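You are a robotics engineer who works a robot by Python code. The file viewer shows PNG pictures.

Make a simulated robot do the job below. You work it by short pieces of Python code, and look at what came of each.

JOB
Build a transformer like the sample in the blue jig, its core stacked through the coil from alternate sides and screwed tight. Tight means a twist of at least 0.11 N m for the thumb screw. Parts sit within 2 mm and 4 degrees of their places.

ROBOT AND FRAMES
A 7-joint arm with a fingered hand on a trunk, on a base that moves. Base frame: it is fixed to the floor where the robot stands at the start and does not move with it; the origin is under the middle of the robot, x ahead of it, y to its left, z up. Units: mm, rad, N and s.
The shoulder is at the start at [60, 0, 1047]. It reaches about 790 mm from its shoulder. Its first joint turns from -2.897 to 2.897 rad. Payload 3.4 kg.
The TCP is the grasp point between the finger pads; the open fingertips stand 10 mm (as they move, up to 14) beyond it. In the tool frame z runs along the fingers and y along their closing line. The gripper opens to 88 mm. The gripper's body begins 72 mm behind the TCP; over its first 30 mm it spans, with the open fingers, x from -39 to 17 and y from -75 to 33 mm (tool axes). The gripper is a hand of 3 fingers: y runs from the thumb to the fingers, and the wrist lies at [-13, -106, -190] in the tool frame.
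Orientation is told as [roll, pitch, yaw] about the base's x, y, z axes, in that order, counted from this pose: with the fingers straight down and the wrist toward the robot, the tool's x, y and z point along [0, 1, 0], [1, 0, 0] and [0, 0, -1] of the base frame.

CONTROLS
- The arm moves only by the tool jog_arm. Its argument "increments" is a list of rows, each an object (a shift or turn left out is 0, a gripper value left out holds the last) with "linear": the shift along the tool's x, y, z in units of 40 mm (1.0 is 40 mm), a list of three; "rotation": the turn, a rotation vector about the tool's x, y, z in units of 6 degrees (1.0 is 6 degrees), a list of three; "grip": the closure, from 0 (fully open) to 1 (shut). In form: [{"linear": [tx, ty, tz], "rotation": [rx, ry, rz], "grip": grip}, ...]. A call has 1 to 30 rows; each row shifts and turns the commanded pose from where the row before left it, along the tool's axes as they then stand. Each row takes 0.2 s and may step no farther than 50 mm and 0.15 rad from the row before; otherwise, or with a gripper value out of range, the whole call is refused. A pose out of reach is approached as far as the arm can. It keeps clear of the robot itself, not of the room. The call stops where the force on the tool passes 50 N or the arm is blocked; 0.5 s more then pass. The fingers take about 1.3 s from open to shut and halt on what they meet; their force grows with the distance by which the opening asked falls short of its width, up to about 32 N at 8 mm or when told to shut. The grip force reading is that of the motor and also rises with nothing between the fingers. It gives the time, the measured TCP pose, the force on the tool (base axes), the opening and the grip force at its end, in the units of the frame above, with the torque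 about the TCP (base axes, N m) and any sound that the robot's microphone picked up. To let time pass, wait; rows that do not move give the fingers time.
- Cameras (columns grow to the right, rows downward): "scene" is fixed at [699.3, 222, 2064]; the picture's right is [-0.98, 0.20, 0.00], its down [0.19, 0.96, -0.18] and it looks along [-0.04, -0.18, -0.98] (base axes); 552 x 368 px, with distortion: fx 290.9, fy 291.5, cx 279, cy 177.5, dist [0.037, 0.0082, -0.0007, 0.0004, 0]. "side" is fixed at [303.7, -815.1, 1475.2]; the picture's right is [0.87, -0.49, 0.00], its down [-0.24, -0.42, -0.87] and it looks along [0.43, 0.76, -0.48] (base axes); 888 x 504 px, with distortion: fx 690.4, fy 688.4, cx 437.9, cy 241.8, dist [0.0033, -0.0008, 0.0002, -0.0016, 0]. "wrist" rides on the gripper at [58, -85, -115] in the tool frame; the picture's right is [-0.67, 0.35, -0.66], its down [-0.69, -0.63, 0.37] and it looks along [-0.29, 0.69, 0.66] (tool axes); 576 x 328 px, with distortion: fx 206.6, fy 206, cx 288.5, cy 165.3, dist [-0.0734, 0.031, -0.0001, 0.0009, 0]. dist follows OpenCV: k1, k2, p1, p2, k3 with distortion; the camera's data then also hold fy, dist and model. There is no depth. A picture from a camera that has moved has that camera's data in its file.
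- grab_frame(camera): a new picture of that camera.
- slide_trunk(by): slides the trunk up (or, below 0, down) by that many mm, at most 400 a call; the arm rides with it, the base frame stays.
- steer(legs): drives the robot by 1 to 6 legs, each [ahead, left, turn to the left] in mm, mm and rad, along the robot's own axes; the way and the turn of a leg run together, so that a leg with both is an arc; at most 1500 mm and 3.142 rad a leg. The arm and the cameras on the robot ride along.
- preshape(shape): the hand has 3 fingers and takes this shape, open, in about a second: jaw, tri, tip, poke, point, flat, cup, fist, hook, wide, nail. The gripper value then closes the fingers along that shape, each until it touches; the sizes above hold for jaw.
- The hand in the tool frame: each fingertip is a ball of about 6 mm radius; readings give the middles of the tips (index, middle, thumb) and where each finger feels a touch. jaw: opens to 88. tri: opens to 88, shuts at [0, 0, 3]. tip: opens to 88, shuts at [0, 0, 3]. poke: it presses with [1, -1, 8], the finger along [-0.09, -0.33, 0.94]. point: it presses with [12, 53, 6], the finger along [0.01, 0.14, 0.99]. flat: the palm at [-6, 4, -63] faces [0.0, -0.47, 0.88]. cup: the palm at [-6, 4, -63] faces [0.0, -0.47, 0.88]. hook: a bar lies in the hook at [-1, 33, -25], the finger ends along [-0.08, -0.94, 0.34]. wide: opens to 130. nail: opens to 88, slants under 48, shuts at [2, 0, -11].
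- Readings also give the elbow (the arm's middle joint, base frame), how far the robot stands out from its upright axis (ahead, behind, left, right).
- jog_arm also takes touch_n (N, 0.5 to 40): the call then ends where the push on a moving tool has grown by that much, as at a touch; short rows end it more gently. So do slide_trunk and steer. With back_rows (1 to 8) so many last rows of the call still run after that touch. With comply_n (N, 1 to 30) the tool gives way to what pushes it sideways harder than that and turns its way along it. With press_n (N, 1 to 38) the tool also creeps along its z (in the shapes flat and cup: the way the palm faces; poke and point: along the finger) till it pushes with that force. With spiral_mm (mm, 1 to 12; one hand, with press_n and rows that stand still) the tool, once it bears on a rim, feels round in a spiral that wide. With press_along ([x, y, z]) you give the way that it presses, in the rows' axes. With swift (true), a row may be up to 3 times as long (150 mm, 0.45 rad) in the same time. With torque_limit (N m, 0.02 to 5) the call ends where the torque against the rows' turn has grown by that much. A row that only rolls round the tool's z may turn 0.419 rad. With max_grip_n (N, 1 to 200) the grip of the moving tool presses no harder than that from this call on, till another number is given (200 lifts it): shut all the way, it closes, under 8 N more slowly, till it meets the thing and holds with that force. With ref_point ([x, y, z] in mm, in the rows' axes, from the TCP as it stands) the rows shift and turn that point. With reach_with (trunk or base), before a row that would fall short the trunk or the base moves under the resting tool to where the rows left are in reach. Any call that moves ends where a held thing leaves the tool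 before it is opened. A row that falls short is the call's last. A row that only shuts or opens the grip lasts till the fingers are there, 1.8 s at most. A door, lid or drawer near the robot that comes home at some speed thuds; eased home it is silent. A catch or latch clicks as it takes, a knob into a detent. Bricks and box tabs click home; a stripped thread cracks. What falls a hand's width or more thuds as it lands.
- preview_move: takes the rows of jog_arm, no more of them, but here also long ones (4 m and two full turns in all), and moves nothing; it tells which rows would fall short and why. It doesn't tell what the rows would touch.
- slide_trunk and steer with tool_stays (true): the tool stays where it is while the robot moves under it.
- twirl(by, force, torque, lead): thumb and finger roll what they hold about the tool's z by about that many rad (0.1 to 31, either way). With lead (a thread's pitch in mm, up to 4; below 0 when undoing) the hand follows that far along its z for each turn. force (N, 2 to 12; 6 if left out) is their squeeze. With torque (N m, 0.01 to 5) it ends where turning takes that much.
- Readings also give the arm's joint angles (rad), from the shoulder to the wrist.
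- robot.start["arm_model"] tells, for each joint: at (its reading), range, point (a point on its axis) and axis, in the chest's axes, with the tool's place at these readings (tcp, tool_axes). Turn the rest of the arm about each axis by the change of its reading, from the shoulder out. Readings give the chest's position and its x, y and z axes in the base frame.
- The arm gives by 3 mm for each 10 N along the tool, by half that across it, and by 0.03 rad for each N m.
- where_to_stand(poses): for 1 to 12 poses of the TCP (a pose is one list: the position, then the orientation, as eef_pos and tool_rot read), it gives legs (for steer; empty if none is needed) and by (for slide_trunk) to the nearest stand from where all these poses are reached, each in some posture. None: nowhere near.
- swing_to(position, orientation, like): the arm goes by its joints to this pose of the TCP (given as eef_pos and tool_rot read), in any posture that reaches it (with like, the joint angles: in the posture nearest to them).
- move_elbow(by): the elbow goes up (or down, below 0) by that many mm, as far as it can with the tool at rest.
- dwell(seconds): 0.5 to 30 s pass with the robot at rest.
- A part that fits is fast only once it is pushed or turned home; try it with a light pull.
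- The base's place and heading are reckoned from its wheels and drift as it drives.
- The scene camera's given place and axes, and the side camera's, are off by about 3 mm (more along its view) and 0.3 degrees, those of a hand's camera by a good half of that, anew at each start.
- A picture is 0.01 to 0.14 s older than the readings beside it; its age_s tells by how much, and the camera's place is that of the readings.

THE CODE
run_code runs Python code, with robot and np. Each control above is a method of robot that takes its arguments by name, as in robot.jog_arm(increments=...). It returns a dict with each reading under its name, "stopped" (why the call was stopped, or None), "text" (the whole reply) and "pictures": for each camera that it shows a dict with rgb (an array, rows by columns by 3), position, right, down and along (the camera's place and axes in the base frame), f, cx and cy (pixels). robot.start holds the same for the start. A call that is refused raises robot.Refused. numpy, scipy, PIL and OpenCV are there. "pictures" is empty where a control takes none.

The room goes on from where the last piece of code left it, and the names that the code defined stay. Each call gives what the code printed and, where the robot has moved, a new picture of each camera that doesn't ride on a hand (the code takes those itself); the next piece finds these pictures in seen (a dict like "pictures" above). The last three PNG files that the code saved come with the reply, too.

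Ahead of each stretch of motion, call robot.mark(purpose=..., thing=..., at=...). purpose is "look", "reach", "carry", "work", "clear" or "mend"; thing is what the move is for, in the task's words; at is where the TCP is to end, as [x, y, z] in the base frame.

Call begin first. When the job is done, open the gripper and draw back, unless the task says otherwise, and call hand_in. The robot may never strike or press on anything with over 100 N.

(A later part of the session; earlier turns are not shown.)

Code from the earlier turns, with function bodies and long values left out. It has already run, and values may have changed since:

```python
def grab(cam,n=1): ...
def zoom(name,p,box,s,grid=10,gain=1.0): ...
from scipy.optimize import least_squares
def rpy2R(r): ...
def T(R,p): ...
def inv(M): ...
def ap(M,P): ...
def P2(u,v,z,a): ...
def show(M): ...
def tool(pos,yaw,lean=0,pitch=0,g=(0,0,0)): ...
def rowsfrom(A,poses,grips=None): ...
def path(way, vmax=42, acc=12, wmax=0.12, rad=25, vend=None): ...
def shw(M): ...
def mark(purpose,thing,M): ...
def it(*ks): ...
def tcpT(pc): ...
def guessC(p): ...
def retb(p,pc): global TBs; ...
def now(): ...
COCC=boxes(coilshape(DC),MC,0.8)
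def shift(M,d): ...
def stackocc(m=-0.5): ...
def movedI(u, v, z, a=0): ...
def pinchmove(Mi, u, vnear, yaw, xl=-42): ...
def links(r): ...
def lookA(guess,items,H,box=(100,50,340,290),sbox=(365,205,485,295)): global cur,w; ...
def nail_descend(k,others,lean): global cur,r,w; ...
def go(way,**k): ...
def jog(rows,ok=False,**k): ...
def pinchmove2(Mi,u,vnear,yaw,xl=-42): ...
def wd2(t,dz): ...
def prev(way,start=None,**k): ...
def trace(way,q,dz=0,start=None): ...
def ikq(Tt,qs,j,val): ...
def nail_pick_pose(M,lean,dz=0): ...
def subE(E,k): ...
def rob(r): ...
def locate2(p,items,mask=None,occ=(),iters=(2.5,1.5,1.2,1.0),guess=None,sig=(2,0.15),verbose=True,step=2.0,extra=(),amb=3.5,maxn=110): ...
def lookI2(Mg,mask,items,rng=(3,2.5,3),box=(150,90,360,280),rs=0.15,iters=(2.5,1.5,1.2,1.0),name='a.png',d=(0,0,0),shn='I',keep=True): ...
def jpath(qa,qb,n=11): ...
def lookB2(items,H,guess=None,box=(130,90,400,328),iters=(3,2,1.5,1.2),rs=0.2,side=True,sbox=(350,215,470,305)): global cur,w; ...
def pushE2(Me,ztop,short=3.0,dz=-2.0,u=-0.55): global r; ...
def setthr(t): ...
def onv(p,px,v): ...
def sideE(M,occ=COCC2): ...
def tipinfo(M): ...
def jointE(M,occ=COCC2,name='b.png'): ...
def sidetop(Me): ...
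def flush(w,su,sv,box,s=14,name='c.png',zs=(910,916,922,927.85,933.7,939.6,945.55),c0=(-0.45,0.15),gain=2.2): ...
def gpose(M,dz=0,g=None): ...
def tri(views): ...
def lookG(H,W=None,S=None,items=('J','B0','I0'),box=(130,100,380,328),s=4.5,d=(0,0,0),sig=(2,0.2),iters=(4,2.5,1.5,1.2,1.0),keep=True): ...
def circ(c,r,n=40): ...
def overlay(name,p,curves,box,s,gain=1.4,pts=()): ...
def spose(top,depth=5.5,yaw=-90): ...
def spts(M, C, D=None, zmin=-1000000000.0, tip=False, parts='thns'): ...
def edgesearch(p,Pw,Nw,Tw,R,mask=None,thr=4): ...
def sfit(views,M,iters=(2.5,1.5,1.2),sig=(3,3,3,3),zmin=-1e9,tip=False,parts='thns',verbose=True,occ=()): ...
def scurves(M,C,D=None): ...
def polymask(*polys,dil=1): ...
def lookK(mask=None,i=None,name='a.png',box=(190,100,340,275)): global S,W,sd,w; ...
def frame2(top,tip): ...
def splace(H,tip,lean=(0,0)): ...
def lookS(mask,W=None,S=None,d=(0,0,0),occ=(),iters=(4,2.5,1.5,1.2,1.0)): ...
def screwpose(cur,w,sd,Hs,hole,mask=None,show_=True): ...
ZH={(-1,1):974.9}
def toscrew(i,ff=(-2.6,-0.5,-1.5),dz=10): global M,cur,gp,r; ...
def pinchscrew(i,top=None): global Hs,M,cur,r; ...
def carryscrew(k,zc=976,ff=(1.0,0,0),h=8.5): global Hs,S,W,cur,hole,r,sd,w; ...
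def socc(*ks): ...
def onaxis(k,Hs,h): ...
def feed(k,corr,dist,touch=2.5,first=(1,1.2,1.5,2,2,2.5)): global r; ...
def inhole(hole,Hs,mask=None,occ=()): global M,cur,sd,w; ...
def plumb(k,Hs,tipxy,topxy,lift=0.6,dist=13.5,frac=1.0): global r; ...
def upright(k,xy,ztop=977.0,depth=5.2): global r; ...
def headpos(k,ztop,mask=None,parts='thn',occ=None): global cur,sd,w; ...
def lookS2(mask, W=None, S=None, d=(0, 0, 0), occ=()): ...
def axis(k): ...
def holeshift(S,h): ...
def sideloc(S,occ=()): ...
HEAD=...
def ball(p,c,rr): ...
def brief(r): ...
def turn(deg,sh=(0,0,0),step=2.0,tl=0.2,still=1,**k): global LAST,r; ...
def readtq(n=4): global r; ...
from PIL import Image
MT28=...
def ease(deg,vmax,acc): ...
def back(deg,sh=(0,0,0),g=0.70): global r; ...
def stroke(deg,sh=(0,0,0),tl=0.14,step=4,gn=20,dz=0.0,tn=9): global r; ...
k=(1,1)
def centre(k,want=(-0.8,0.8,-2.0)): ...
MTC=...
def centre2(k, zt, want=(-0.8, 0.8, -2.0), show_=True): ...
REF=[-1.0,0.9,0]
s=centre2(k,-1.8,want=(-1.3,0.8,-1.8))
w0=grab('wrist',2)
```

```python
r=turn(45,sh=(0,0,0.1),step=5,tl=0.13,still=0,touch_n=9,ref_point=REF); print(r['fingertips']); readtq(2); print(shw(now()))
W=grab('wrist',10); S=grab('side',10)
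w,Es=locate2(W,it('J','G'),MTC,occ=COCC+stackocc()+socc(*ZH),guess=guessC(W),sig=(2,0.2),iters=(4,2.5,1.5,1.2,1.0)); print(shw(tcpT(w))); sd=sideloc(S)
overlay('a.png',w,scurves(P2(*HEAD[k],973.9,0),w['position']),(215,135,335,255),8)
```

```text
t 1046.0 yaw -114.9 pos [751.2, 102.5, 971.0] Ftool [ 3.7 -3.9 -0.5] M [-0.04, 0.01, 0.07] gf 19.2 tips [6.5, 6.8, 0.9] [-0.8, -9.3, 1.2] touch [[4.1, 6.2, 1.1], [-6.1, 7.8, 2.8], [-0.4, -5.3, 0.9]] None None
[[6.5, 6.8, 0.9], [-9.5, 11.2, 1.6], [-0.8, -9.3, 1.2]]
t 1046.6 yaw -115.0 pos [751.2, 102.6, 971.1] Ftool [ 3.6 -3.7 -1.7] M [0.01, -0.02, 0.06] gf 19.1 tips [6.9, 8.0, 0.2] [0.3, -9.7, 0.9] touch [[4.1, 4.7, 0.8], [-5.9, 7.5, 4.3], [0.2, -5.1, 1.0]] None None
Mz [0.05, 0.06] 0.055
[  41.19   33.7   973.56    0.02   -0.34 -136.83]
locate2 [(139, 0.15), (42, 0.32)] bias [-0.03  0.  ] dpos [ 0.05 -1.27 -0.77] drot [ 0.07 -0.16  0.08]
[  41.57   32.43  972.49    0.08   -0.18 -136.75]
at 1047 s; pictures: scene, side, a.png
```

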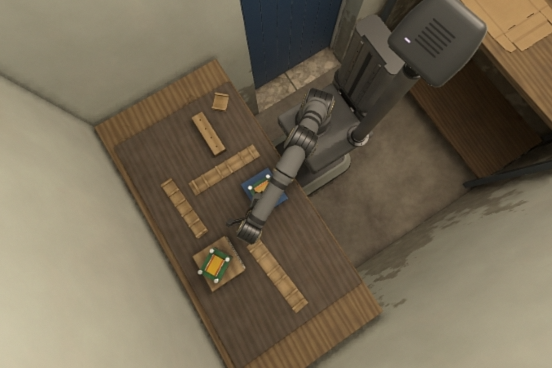

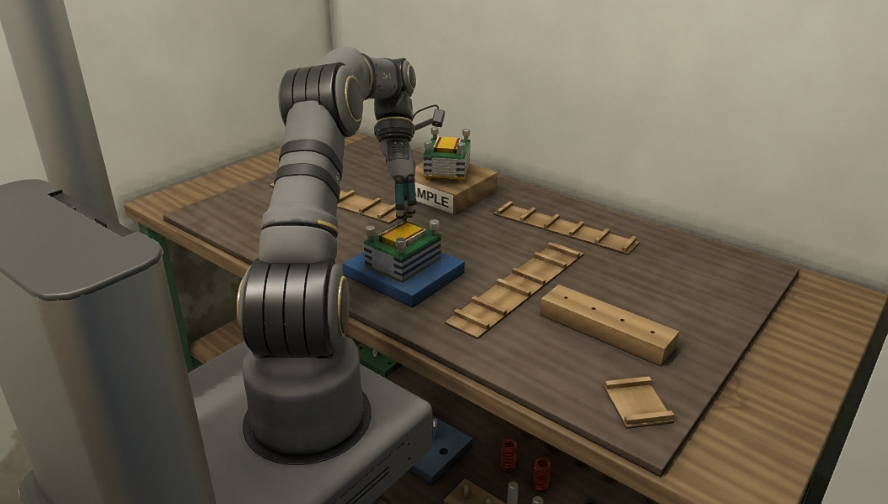

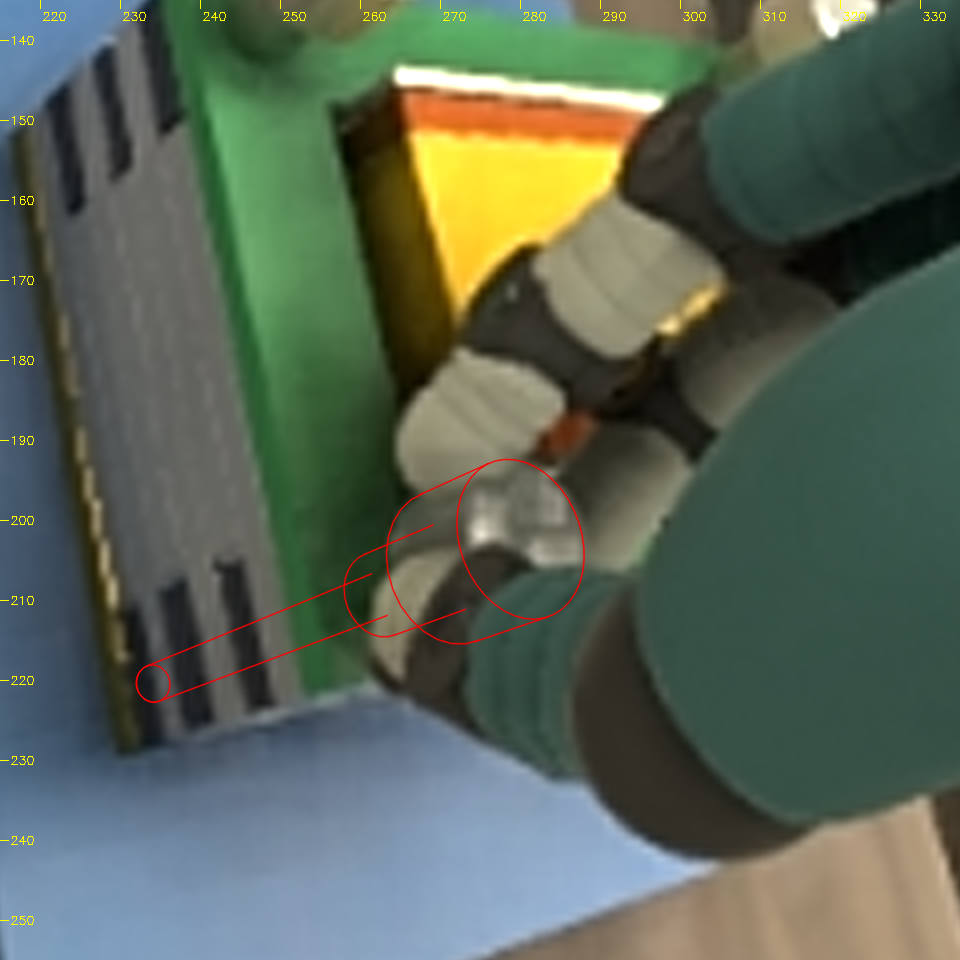

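```python
cur=retb(W,w)
back(115); ZH[k]=973.9
s=centre2(k,-1.5,want=(-1.5,0.8,-1.8)); print(s)
assert np.abs(s).max()<2.5
stroke(60,sh=s,gn=19,step=5,tl=0.14); readtq(2); print(r['fingertips'],shw(now()))
w0=grab('wrist',2); zoom('b.png',w0,(220,140,340,260),8,gain=1.4)
```

```text
t 1051.6 pos [748.1, 102.6, 970.5] rot [-0.01, -0.001, 0.001] F [-0.7, 1.1, -0.8] M [0.0, -0.02, -0.02] w 24.3 gf 0.1 stop None
   joints allow a turn about the tool's z of [2.443, -0.524]
head in tool [-1.82  1.43 -1.5 ] inliers 16 tcp by reading [ 39.59  33.3  971.74  -0.49   0.05 -21.64] zt by reading -2.16
[-0.32  0.63  0.3 ]
t 1053.2 yaw -0.1 pos [748.5, 104.0, 969.2] Ftool [ 0.5 -1.1  0.1] M [0.01, -0.03, 0.02] gf 13.6 tips [7.3, 6.5, 3.6] [0.2, -10.2, 1.9] touch [[4.8, 3.7, 2.3], [-6.3, 6.1, 3.9], [-0.6, -6.8, 2.3]] None None
t 1056.1 yaw -60.2 pos [749.3, 104.9, 970.1] Ftool [-0.3 -3.1  0.1] M [-0.04, 0.0, 0.04] gf 18.9 tips [8.6, 4.3, 3.0] [-3.9, -7.6, 2.7] touch [[6.2, 3.4, 3.0], [-6.6, 8.1, 2.9], [-3.4, -5.2, 2.1]] None None
[[8.6, 4.3, 3.0], [-7.5, 9.8, 3.3], [-3.9, -7.6, 2.7]]
t 1056.7 yaw -60.2 pos [749.4, 105.2, 969.9] Ftool [-1.1 -4.2 -0. ] M [-0.03, -0.01, 0.04] gf 18.5 tips [8.4, 4.8, 2.5] [-4.0, -7.6, 0.6] touch [[4.4, 4.2, 1.4], [-7.1, 7.7, 2.8], [-2.5, -5.0, 2.2]] None None
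Mz [0.04, 0.04] 0.04
[[8.4, 4.8, 2.5], [-10.7, 9.1, 2.9], [-4.0, -7.6, 0.6]] [ 40.73  34.09 969.53  -0.26  -0.17 -81.94]
at 1057 s; pictures: scene, side, a.png, b.png
```

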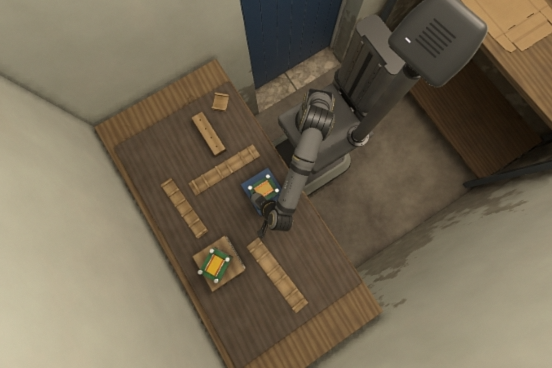

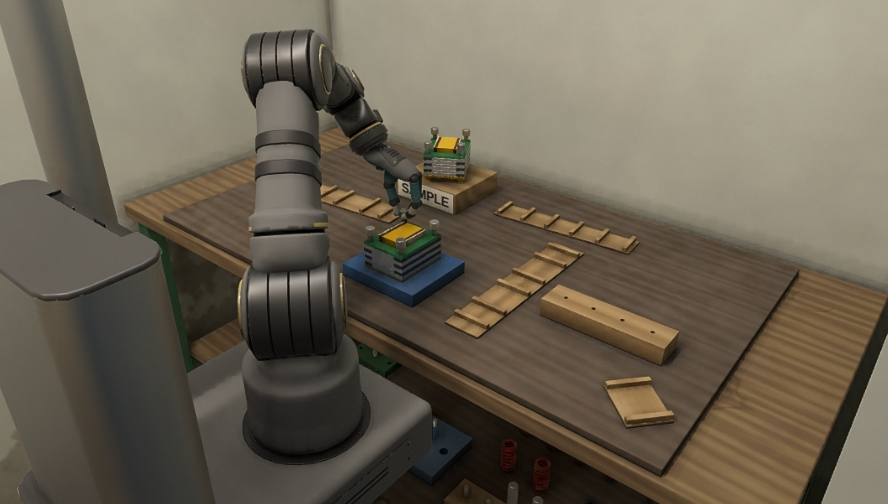

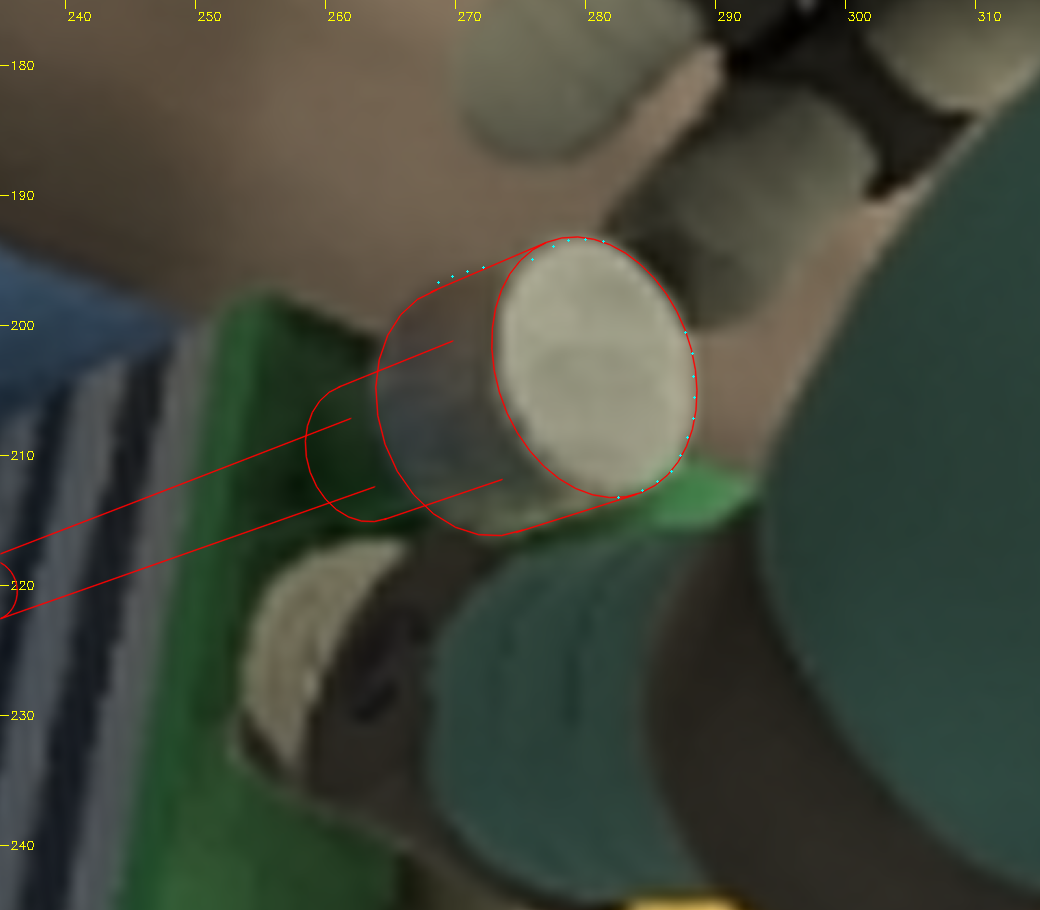

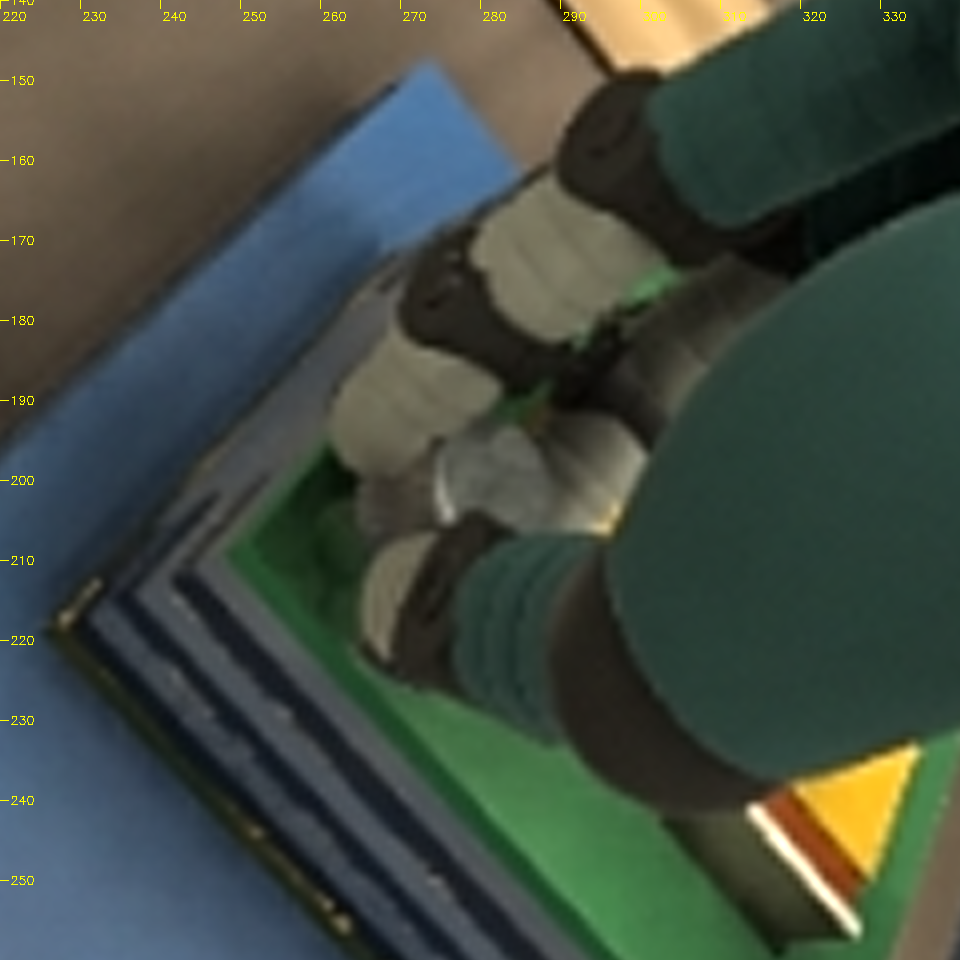

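```python
W=grab('wrist',10)
w,Es=locate2(W,it('J','G'),MTC,occ=COCC+stackocc()+socc(*ZH),guess=shift(guessC(W),[0,0,1.5]),sig=(2,0.2),iters=(4,2.5,1.5,1.2,1.0)); c=tcpT(w); print(shw(c),'head in tool',ap(inv(c),np.r_[HEAD[k],973.8]))
up=float(np.clip(972.0-c[2,3],0,1.0))
r=turn(30,sh=(0,0,-up),step=5,tl=0.12,still=0,touch_n=9,ref_point=[-1.3,1.5,0],max_grip_n=21); print(r['fingertips']); readtq(2); print(r['fingertips'],shw(now()))
w0=grab('wrist',2); zoom('b.png',w0,(220,140,340,260),8,gain=1.4)
```

```text
locate2 [(157, 0.09), (18, 0.65)] bias [0.03 0.  ] dpos [-0.43 -0.    0.04] drot [ 0.01 -0.02  0.01]
[ 40.36  34.09 971.05  -0.24  -0.17 -81.92] head in tool [-1.    1.93 -2.74]
t 1058.3 yaw -89.8 pos [753.0, 102.9, 970.0] Ftool [ 2.3 -4.2  0.1] M [-0.11, 0.02, 0.02] gf 21.3 tips [6.7, 2.4, 1.6] [-7.6, -5.3, 0.0] touch [[4.5, 2.8, 3.4], [-5.7, 9.3, 4.4], [-5.8, -2.7, -0.4]] None None
[[6.7, 2.4, 1.6], [-7.5, 10.8, 4.0], [-7.6, -5.3, 0.0]]
t 1059.5 yaw -89.8 pos [750.0, 106.2, 969.8] Ftool [-1.6 -6.8  0.3] M [-0.03, -0.13, 0.05] gf 20.8 tips [9.9, 4.9, 3.5] [-3.8, -4.7, 0.4] touch [[7.5, 6.9, 6.2], [-7.5, 2.3, -0.3], [-2.7, -1.9, 0.4]] None None
Mz [0.08, 0.05] 0.065
[[9.9, 4.9, 3.5], [-10.9, 2.1, -0.3], [-3.8, -4.7, 0.4]] [  42.41   34.73  970.71   -0.06   -0.43 -111.44]
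at 1059 s; pictures: scene, side, b.png
```

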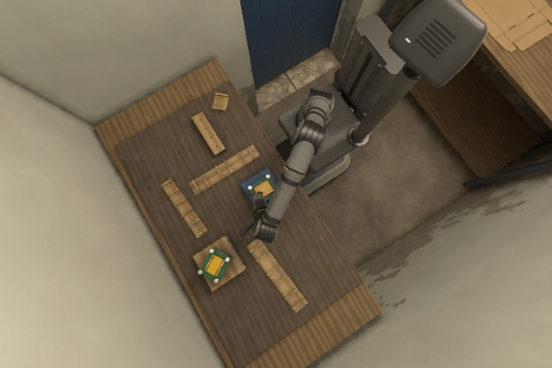

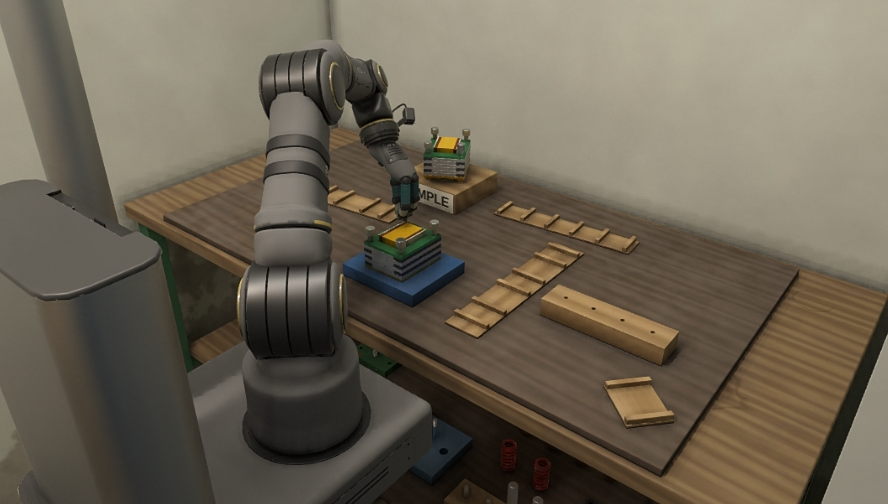

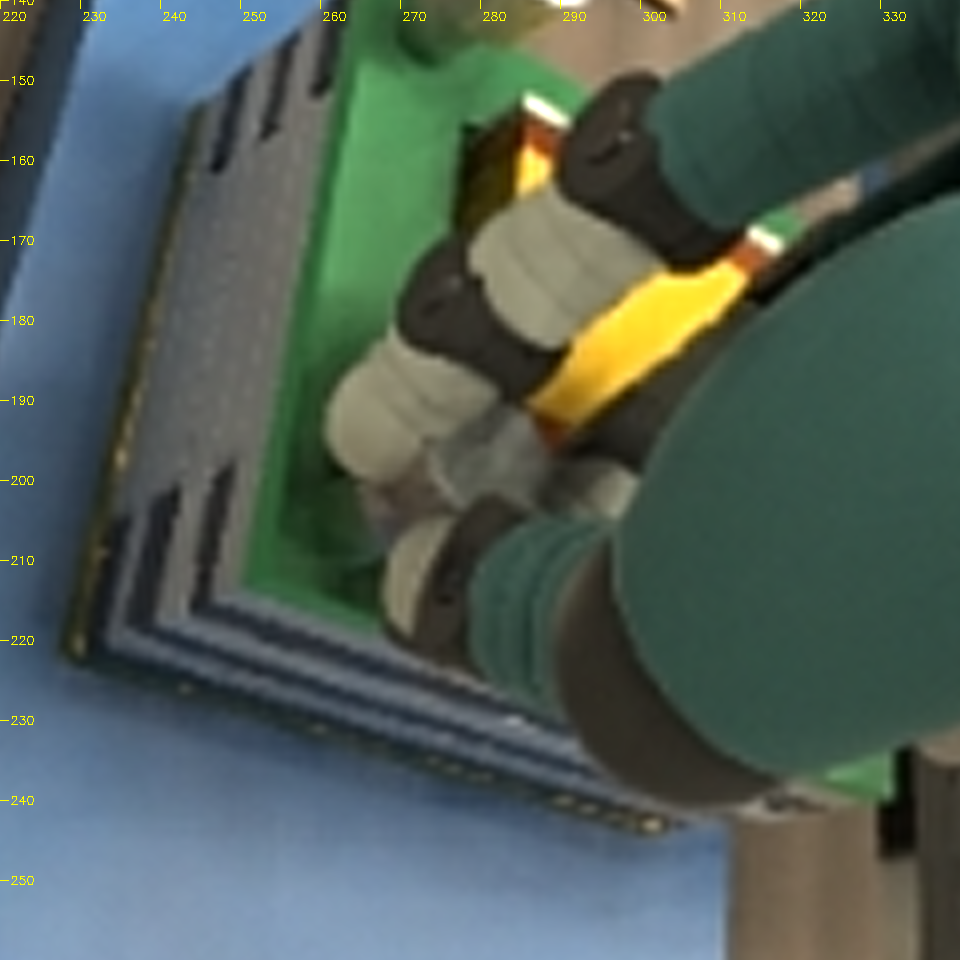

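```python
REF=[-1.0,2.0,0]
back(62)
s=centre2(k,-2.0,want=(-2.6,2.0,-1.9)); print(s)
```

```text
t 1061.0 pos [748.6, 107.7, 969.7] rot [-0.001, -0.01, -1.571] F [-0.8, 1.3, 2.4] M [0.0, 0.0, 0.0] w 28.2 gf 0.1 stop stopped in row 1: the force on the tool changed by as much as was asked; the commanded pose now lies on the row's line, as far along as the tool got
   touch [None, [-10.2, 21.8, 9.2], None]
   joints allow a turn about the tool's z of [0.873, -2.094]
   stopped in row 1 the force on the tool changed by as much as was asked; the commanded pose now lies on the row's line, as far along as the tool got
head in tool [-1.26  1.29 -2.01] inliers 4 tcp by reading [  41.51   37.43  971.09   -0.17   -0.47 -111.51] zt by reading -2.81
[ 1.34 -0.71 -0.11]
at 1062 s; pictures: scene, side, a.png
```

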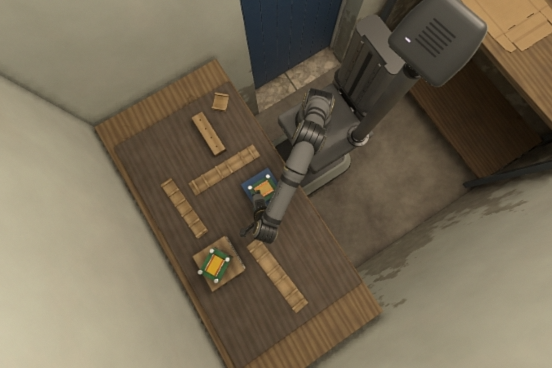

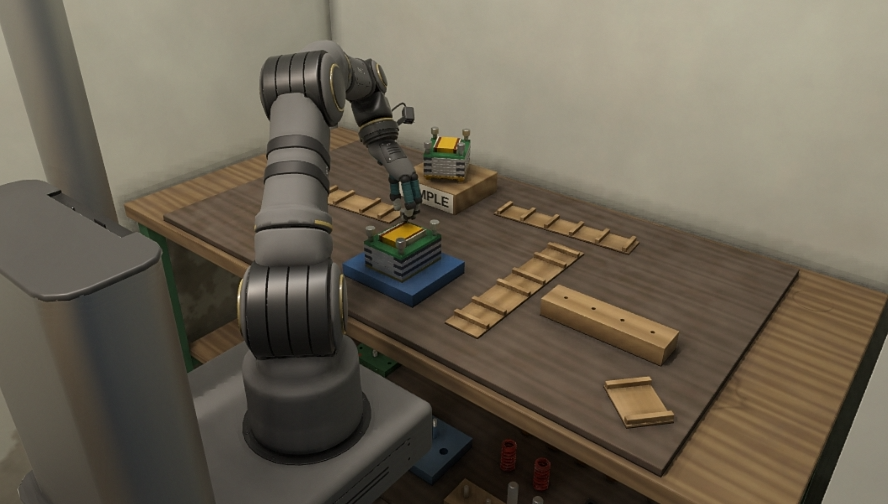

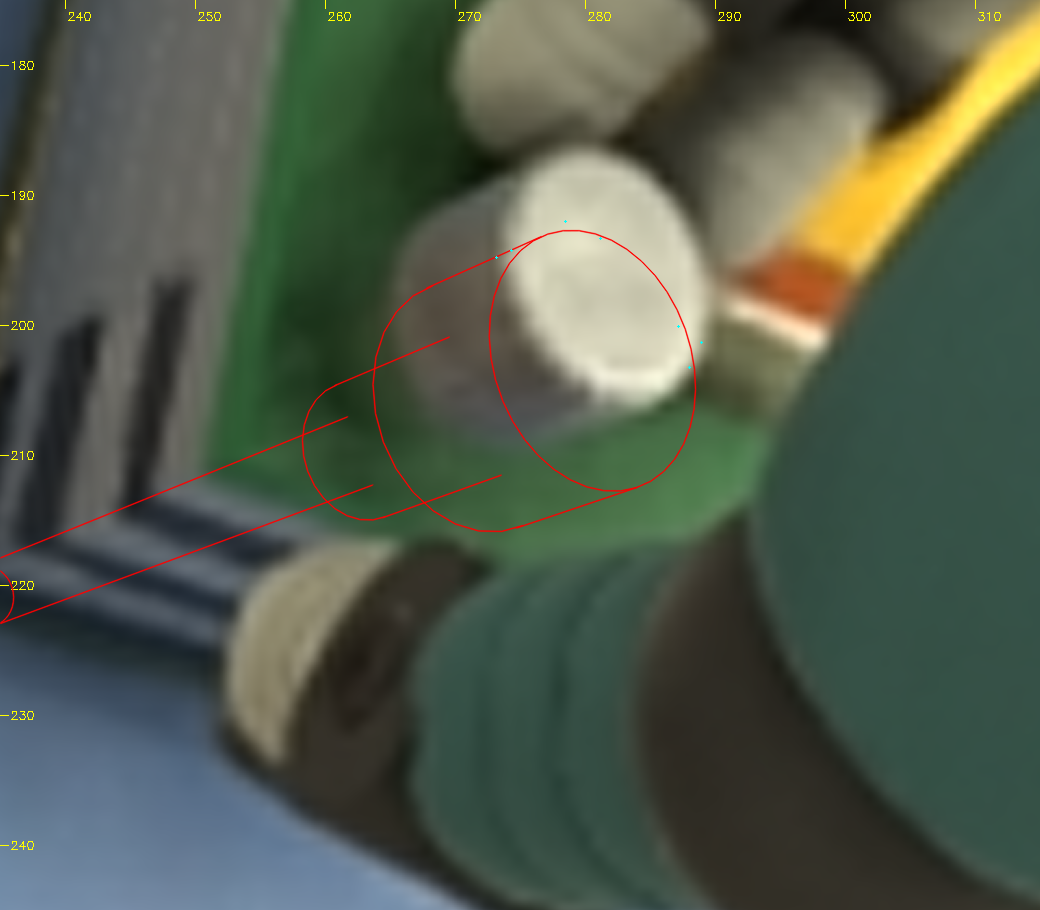

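```python
W=grab('wrist',10); S=grab('side',10)
cur,w,sd,Es=lookS(MT28,W,S,occ=socc(*ZH))
M,E2=sfit([(w,MT28,1)],P2(*HEAD[k],973.8,0),parts='th',iters=(2.5,1.5,1.2),sig=(1,1,0.2,0.3),zmin=952,occ=COCC); print('head',show(M),'in tool',ap(inv(cur),M[:3,3]))
overlay('a.png',w,scurves(M,w['position']),(235,165,315,235),13,pts=E2[0]['m']); print(r['fingertips'])
```

```text
locate2 [(160, 0.09), (22, 0.31)] bias [-0.  0.] dpos [-0.64  0.41  0.8 ] drot [ 0.01 -0.07 -0.01]
tcp [  41.69   37.66  970.74   -0.09   -0.3  -111.6 ]
 sfit {'h': (10, 0.24), 't': (5, 0.11)} sd [0.28 0.23 0.2  0.3  0.3 ]
head [ 40.27  31.65 973.8    0.01   0.01   0.  ] in tool [ 0.88  6.13 -3.03]
[[6.9, 21.7, 3.0], [-7.4, 23.1, 3.1], [-0.5, -20.9, 3.3]]
at 1063 s; pictures: a.png
```

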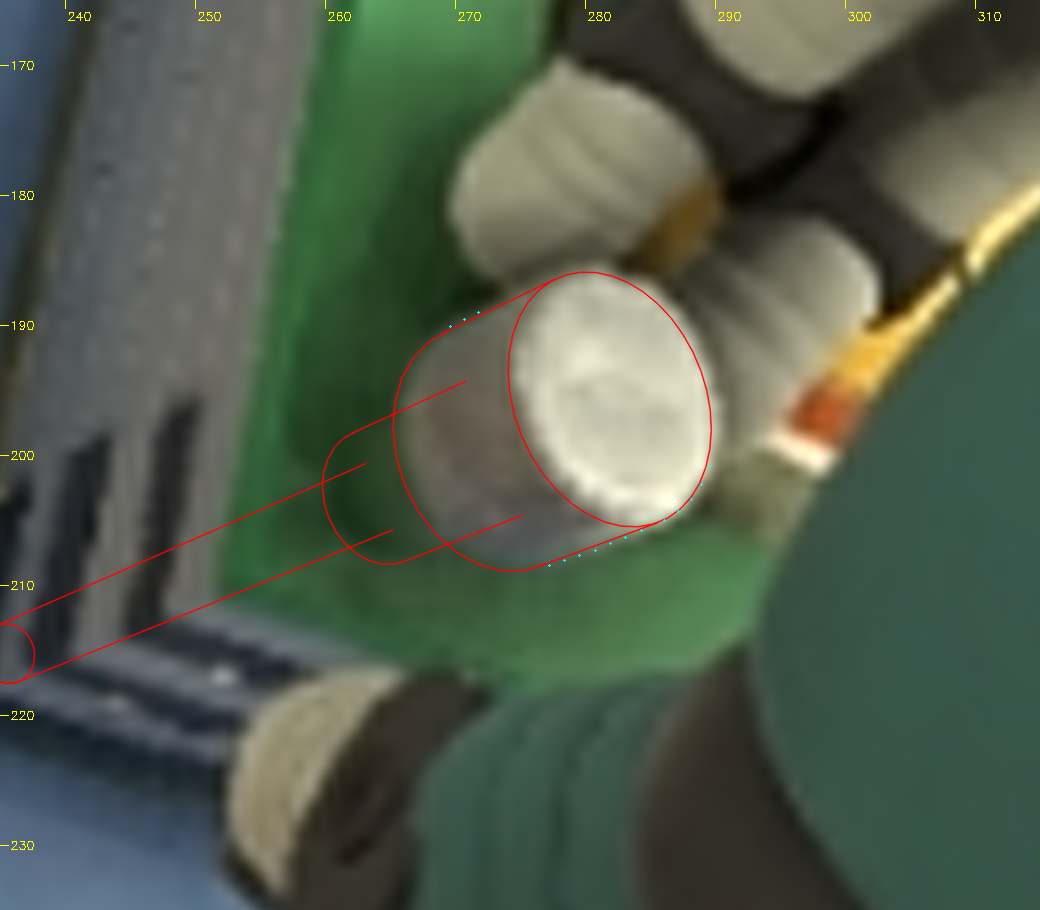

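```python
HEAD[k]=np.array([40.1,31.8]); ZH[k]=973.8
GB=np.array([-2.5,2.0,0])
G=tool([*HEAD[k],972.9],-50,0,0,GB)
A=cur@T(np.eye(3),[1.5,2.0,-2.6])
ps=[A]+path([A,G],vmax=30,acc=12,wmax=0.14)
mark('mend','thumb screw',G)
r=jog(rowsfrom(cur,ps,[0.72]*len(ps)))
s=centre2(k,-1.2,want=(-2.6,2.0,-1.2)); print(s)
W=grab('wrist',10)
w,Es=locate2(W,it('J','G'),MT28,occ=COCC+stackocc()+socc(*ZH),guess=guessC(W),sig=(1,0.2),iters=(4,2.5,1.5,1.2,1.0)); c=tcpT(w); print(shw(c),'head in tool',ap(inv(c),np.r_[HEAD[k],973.8]))
```

```text
t 1065.3 pos [747.8, 105.2, 971.0] rot [-0.001, -0.004, -0.494] F [0.4, -0.2, -0.6] M [0.0, 0.04, -0.01] w 24.7 gf 0.0 stop None
   joints allow a turn about the tool's z of [1.92, -1.047]
head in tool [-3.04  1.98 -1.2 ] inliers 18 tcp by reading [ 40.83  35.87 973.66  -0.09  -0.05 -49.93] zt by reading -0.14
[-0.44 -0.02  0.  ]
locate2 [(91, 0.09), (52, 0.16)] bias [-0.05  0.  ] dpos [ 0.14 -0.47  0.37] drot [-0.05  0.04  0.03]
[ 40.95  35.31 974.1   -0.15  -0.06 -49.9 ] head in tool [-2.91  2.14  0.31]
at 1065 s; pictures: scene, side, a.png
```

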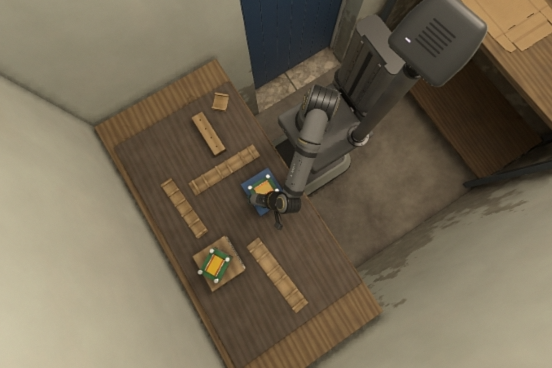

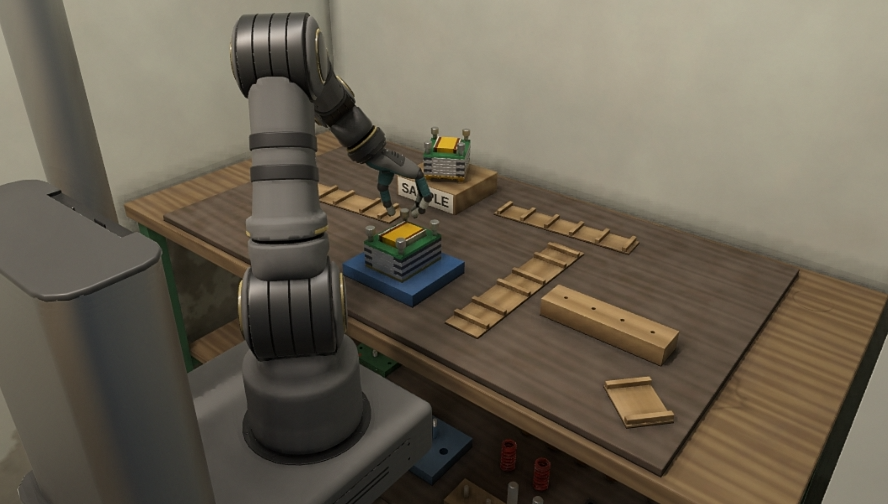

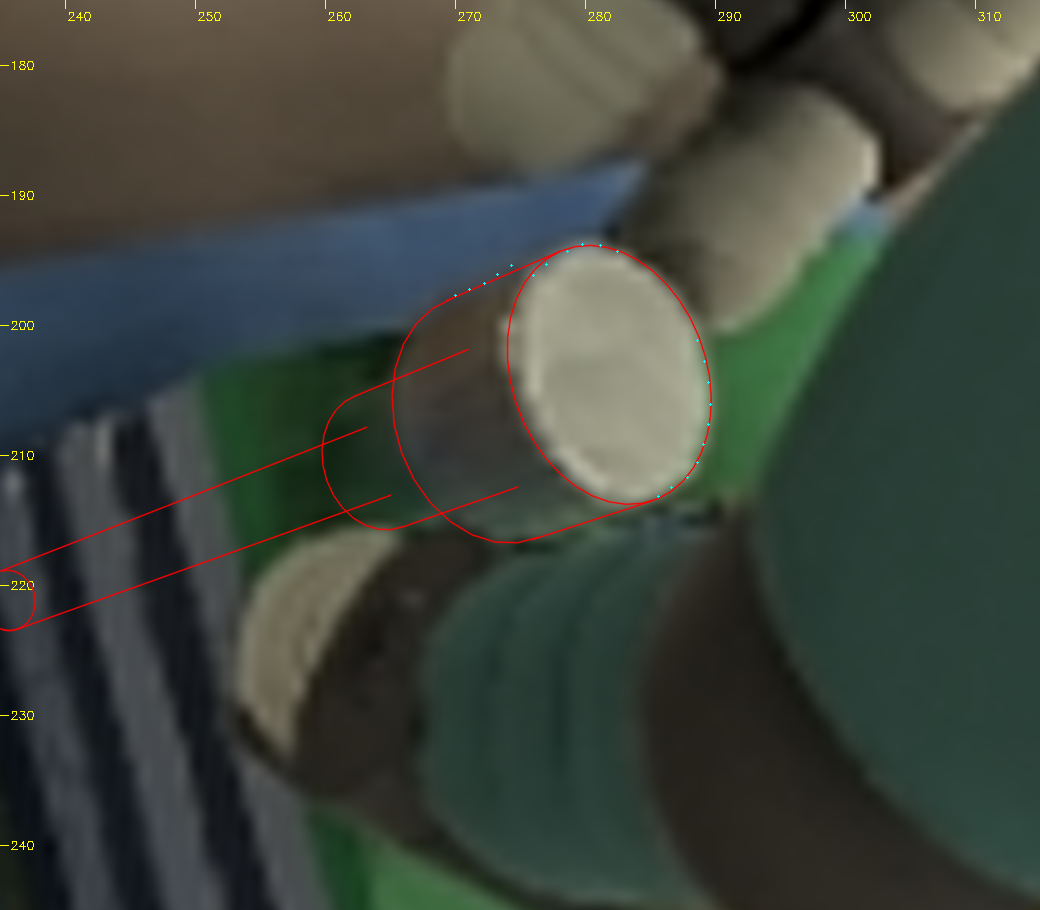

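```python
REF=[-2.7,2.1,0]
mark('work','thumb screw',G)
stroke(35,sh=(-0.5,0.2,0.8),gn=24,step=4.4,tl=0.15,tn=10); readtq(2); print(r['fingertips'],shw(now()))
w0=grab('wrist',2); zoom('b.png',w0,(220,140,340,260),8,gain=1.4)
```

```text
t 1066.9 yaw -28.4 pos [749.5, 103.9, 970.4] Ftool [ 1.  -1.   0.3] M [0.02, 0.0, -0.02] gf 14.6 tips [6.9, 5.8, 2.6] [1.2, -9.4, 1.6] touch [[3.7, 4.8, 3.6], [-5.7, 8.2, 3.8], [-0.1, -4.3, 2.1]] None None
t 1068.8 yaw -46.3 pos [752.9, 109.0, 970.1] Ftool [13.6 -1.2  0.3] M [0.0, -0.03, 0.05] gf 24.1 tips [2.3, -3.6, 0.6] [-3.6, -7.0, 1.9] touch [[-0.2, -1.3, 1.1], [-6.1, 10.4, 3.5], [-3.9, -4.0, 1.0]] stopped in row 5: the force on the tool changed by as much as was asked; the commanded pose now lies on the row's line, as far along as the tool got None
[[2.3, -3.6, 0.6], [-3.6, 12.4, 4.8], [-3.6, -7.0, 1.9]]
t 1069.8 yaw -45.5 pos [752.5, 108.1, 970.2] Ftool [12.  -1.4  0.3] M [0.04, -0.06, 0.18] gf 23.8 tips [7.5, -2.6, 0.8] [-0.3, -6.2, 1.8] touch [None, [-6.6, 9.6, 4.3], [-0.1, -4.0, 1.1]] None None
Mz [0.16, 0.18] 0.17
[[7.5, -2.6, 0.8], [-7.0, 11.8, 3.8], [-0.3, -6.2, 1.8]] [ 43.81  36.65 970.54   0.26  -0.15 -67.15]
at 1070 s; pictures: scene, side, b.png
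```

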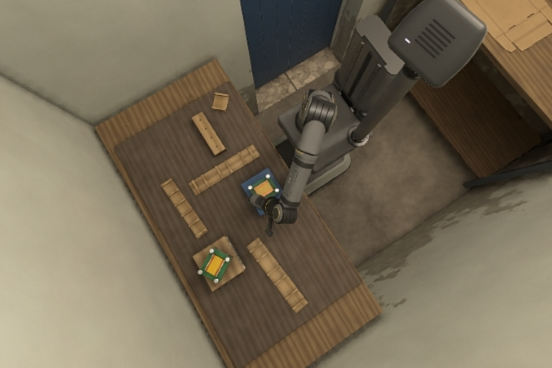

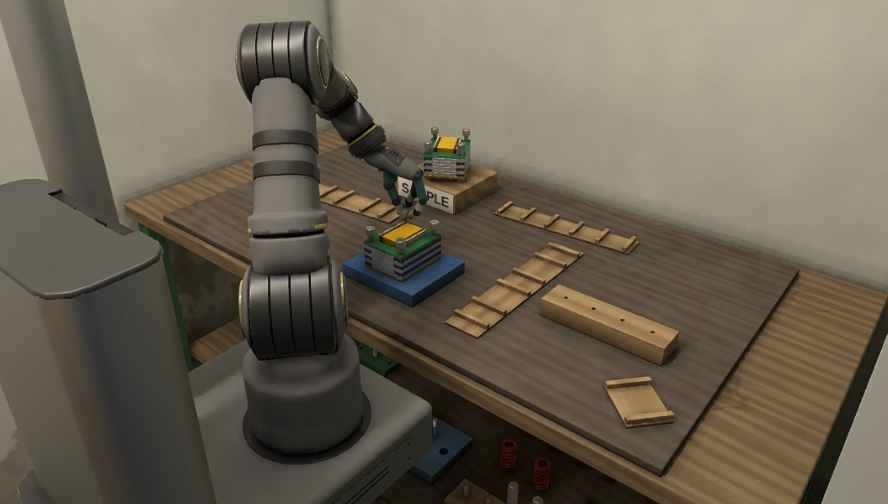

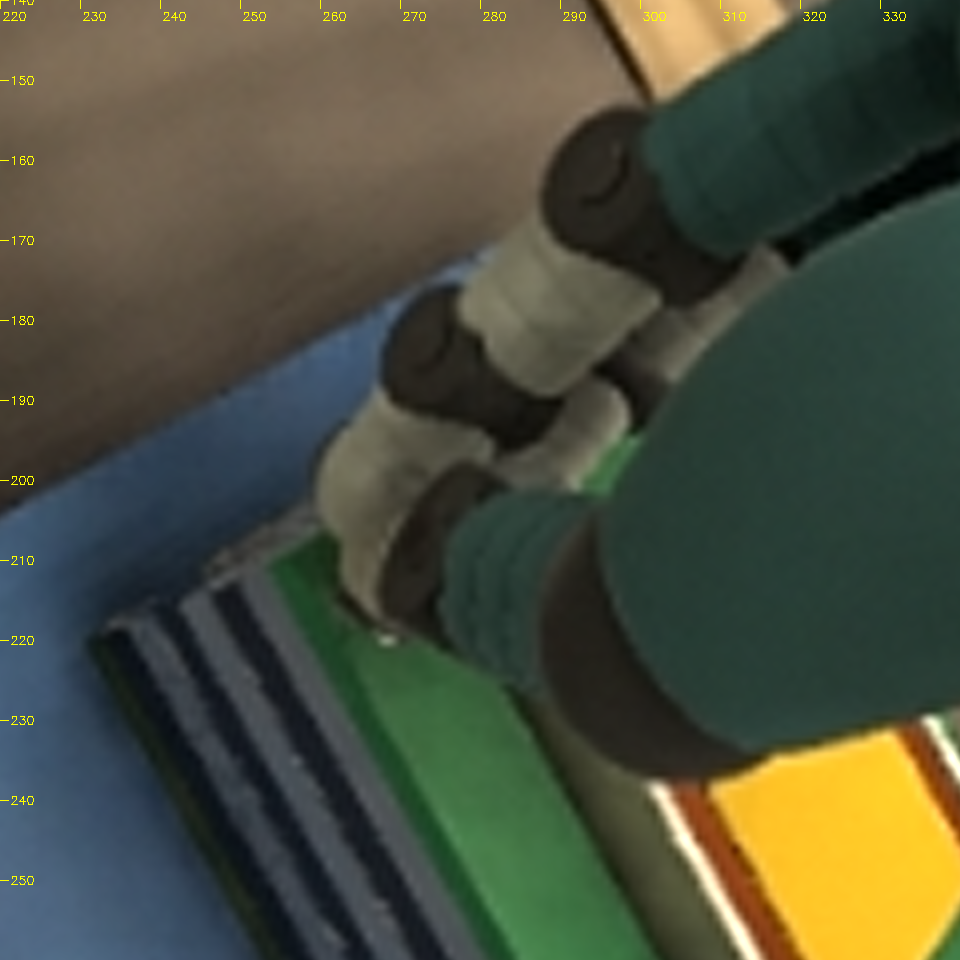

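```python
r=turn(9,step=3,tl=0.06,still=0,ref_point=[-3.4,2.8,0]); print(r['fingertips']); 
def readhead(n=3):
    global r
    out=[]
    for i in range(n):
        r=robot.jog_arm(increments=[{}]); Rt=rpy2R(np.array(r['tool_rot'])); F=Rt.T@np.array(r['ft_force']); Mt=Rt.T@np.array(r['wrist_torque'])
        P=np.array([t[:2] for t in r.get('touch',[]) if t is not None])
        if len(P)==2: c=P.mean(0)
        elif len(P)==3: c=least_squares(lambda c: np.linalg.norm(P-c,axis=1)-7.3,P.mean(0)).x
        else: c=np.zeros(2)
        out.append([-Mt[2],-(Mt[2]-(c[0]*F[1]-c[1]*F[0])/1000),*c,*F[:2]])
    out=np.array(out); brief(r); print('M tcp',out[:,0].round(2),'M head',out[:,1].round(3),'mean',out[:,1].mean().round(3),'head',out[:,2:4].mean(0).round(1),'F',out[:,4:].mean(0).round(1)); return out[:,1].mean()
readhead(3); print(r['fingertips'])
```

```text
t 1071.0 yaw -54.5 pos [755.8, 106.4, 970.5] Ftool [18.2  3.1  0.6] M [0.06, -0.08, 0.05] gf 23.6 tips [8.0, 3.3, 3.8] [2.5, 2.0, -1.0] touch [None, [-4.5, 5.5, 2.5], None] None None
[[8.0, 3.3, 3.8], [-3.7, 9.2, 2.9], [2.5, 2.0, -1.0]]
t 1071.8 yaw -54.8 pos [755.6, 106.3, 970.6] Ftool [18.6  2.8  0.7] M [0.04, -0.02, 0.07] gf 24.1 tips [8.7, 2.9, 3.3] [2.5, 2.0, -1.0] touch [None, [-5.6, 5.3, 3.3], None] None None
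M tcp [0.04 0.09 0.07] M head [0.04 0.09 0.07] mean 0.067 head [0. 0.] F [18.3  3.6]
[[8.7, 2.9, 3.3], [-3.7, 9.2, 2.9], [2.5, 2.0, -1.0]]
at 1072 s; pictures: scene, side
```

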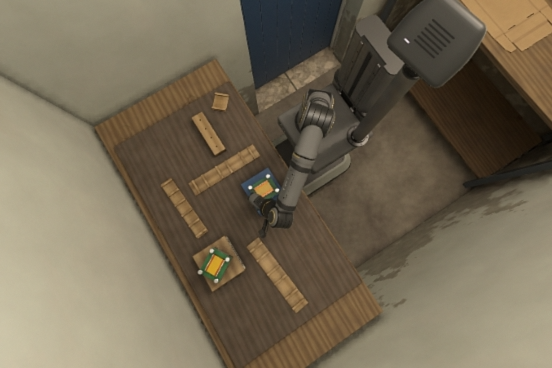

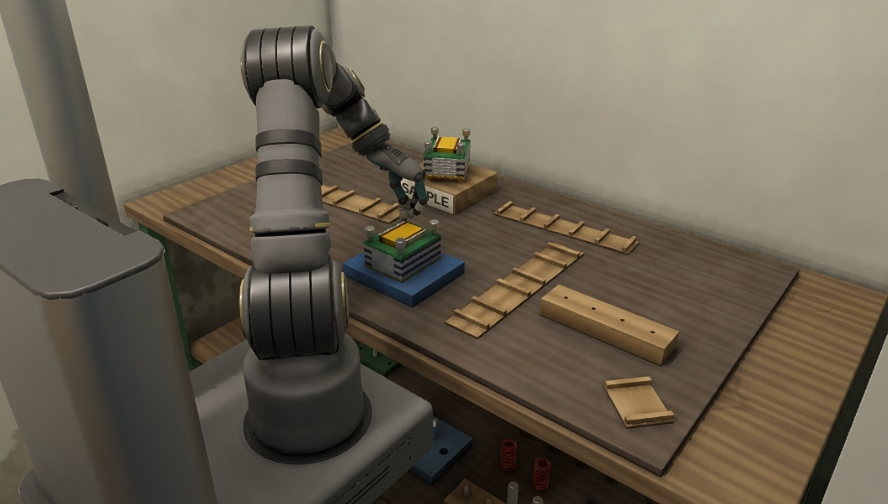

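```python
W=grab('wrist',6); S2=grab('side',6)
zoom('a.png',W,(215,135,335,255),8,gain=1.4)
o1=zoom(None,S,(340,195,470,310),7,gain=1.3); o2=zoom(None,S2,(340,195,470,310),7,gain=1.3)
Image.fromarray(np.hstack([o1,o2])).save('b.png')
```

```text
at 1072 s; pictures: a.png, b.png
```

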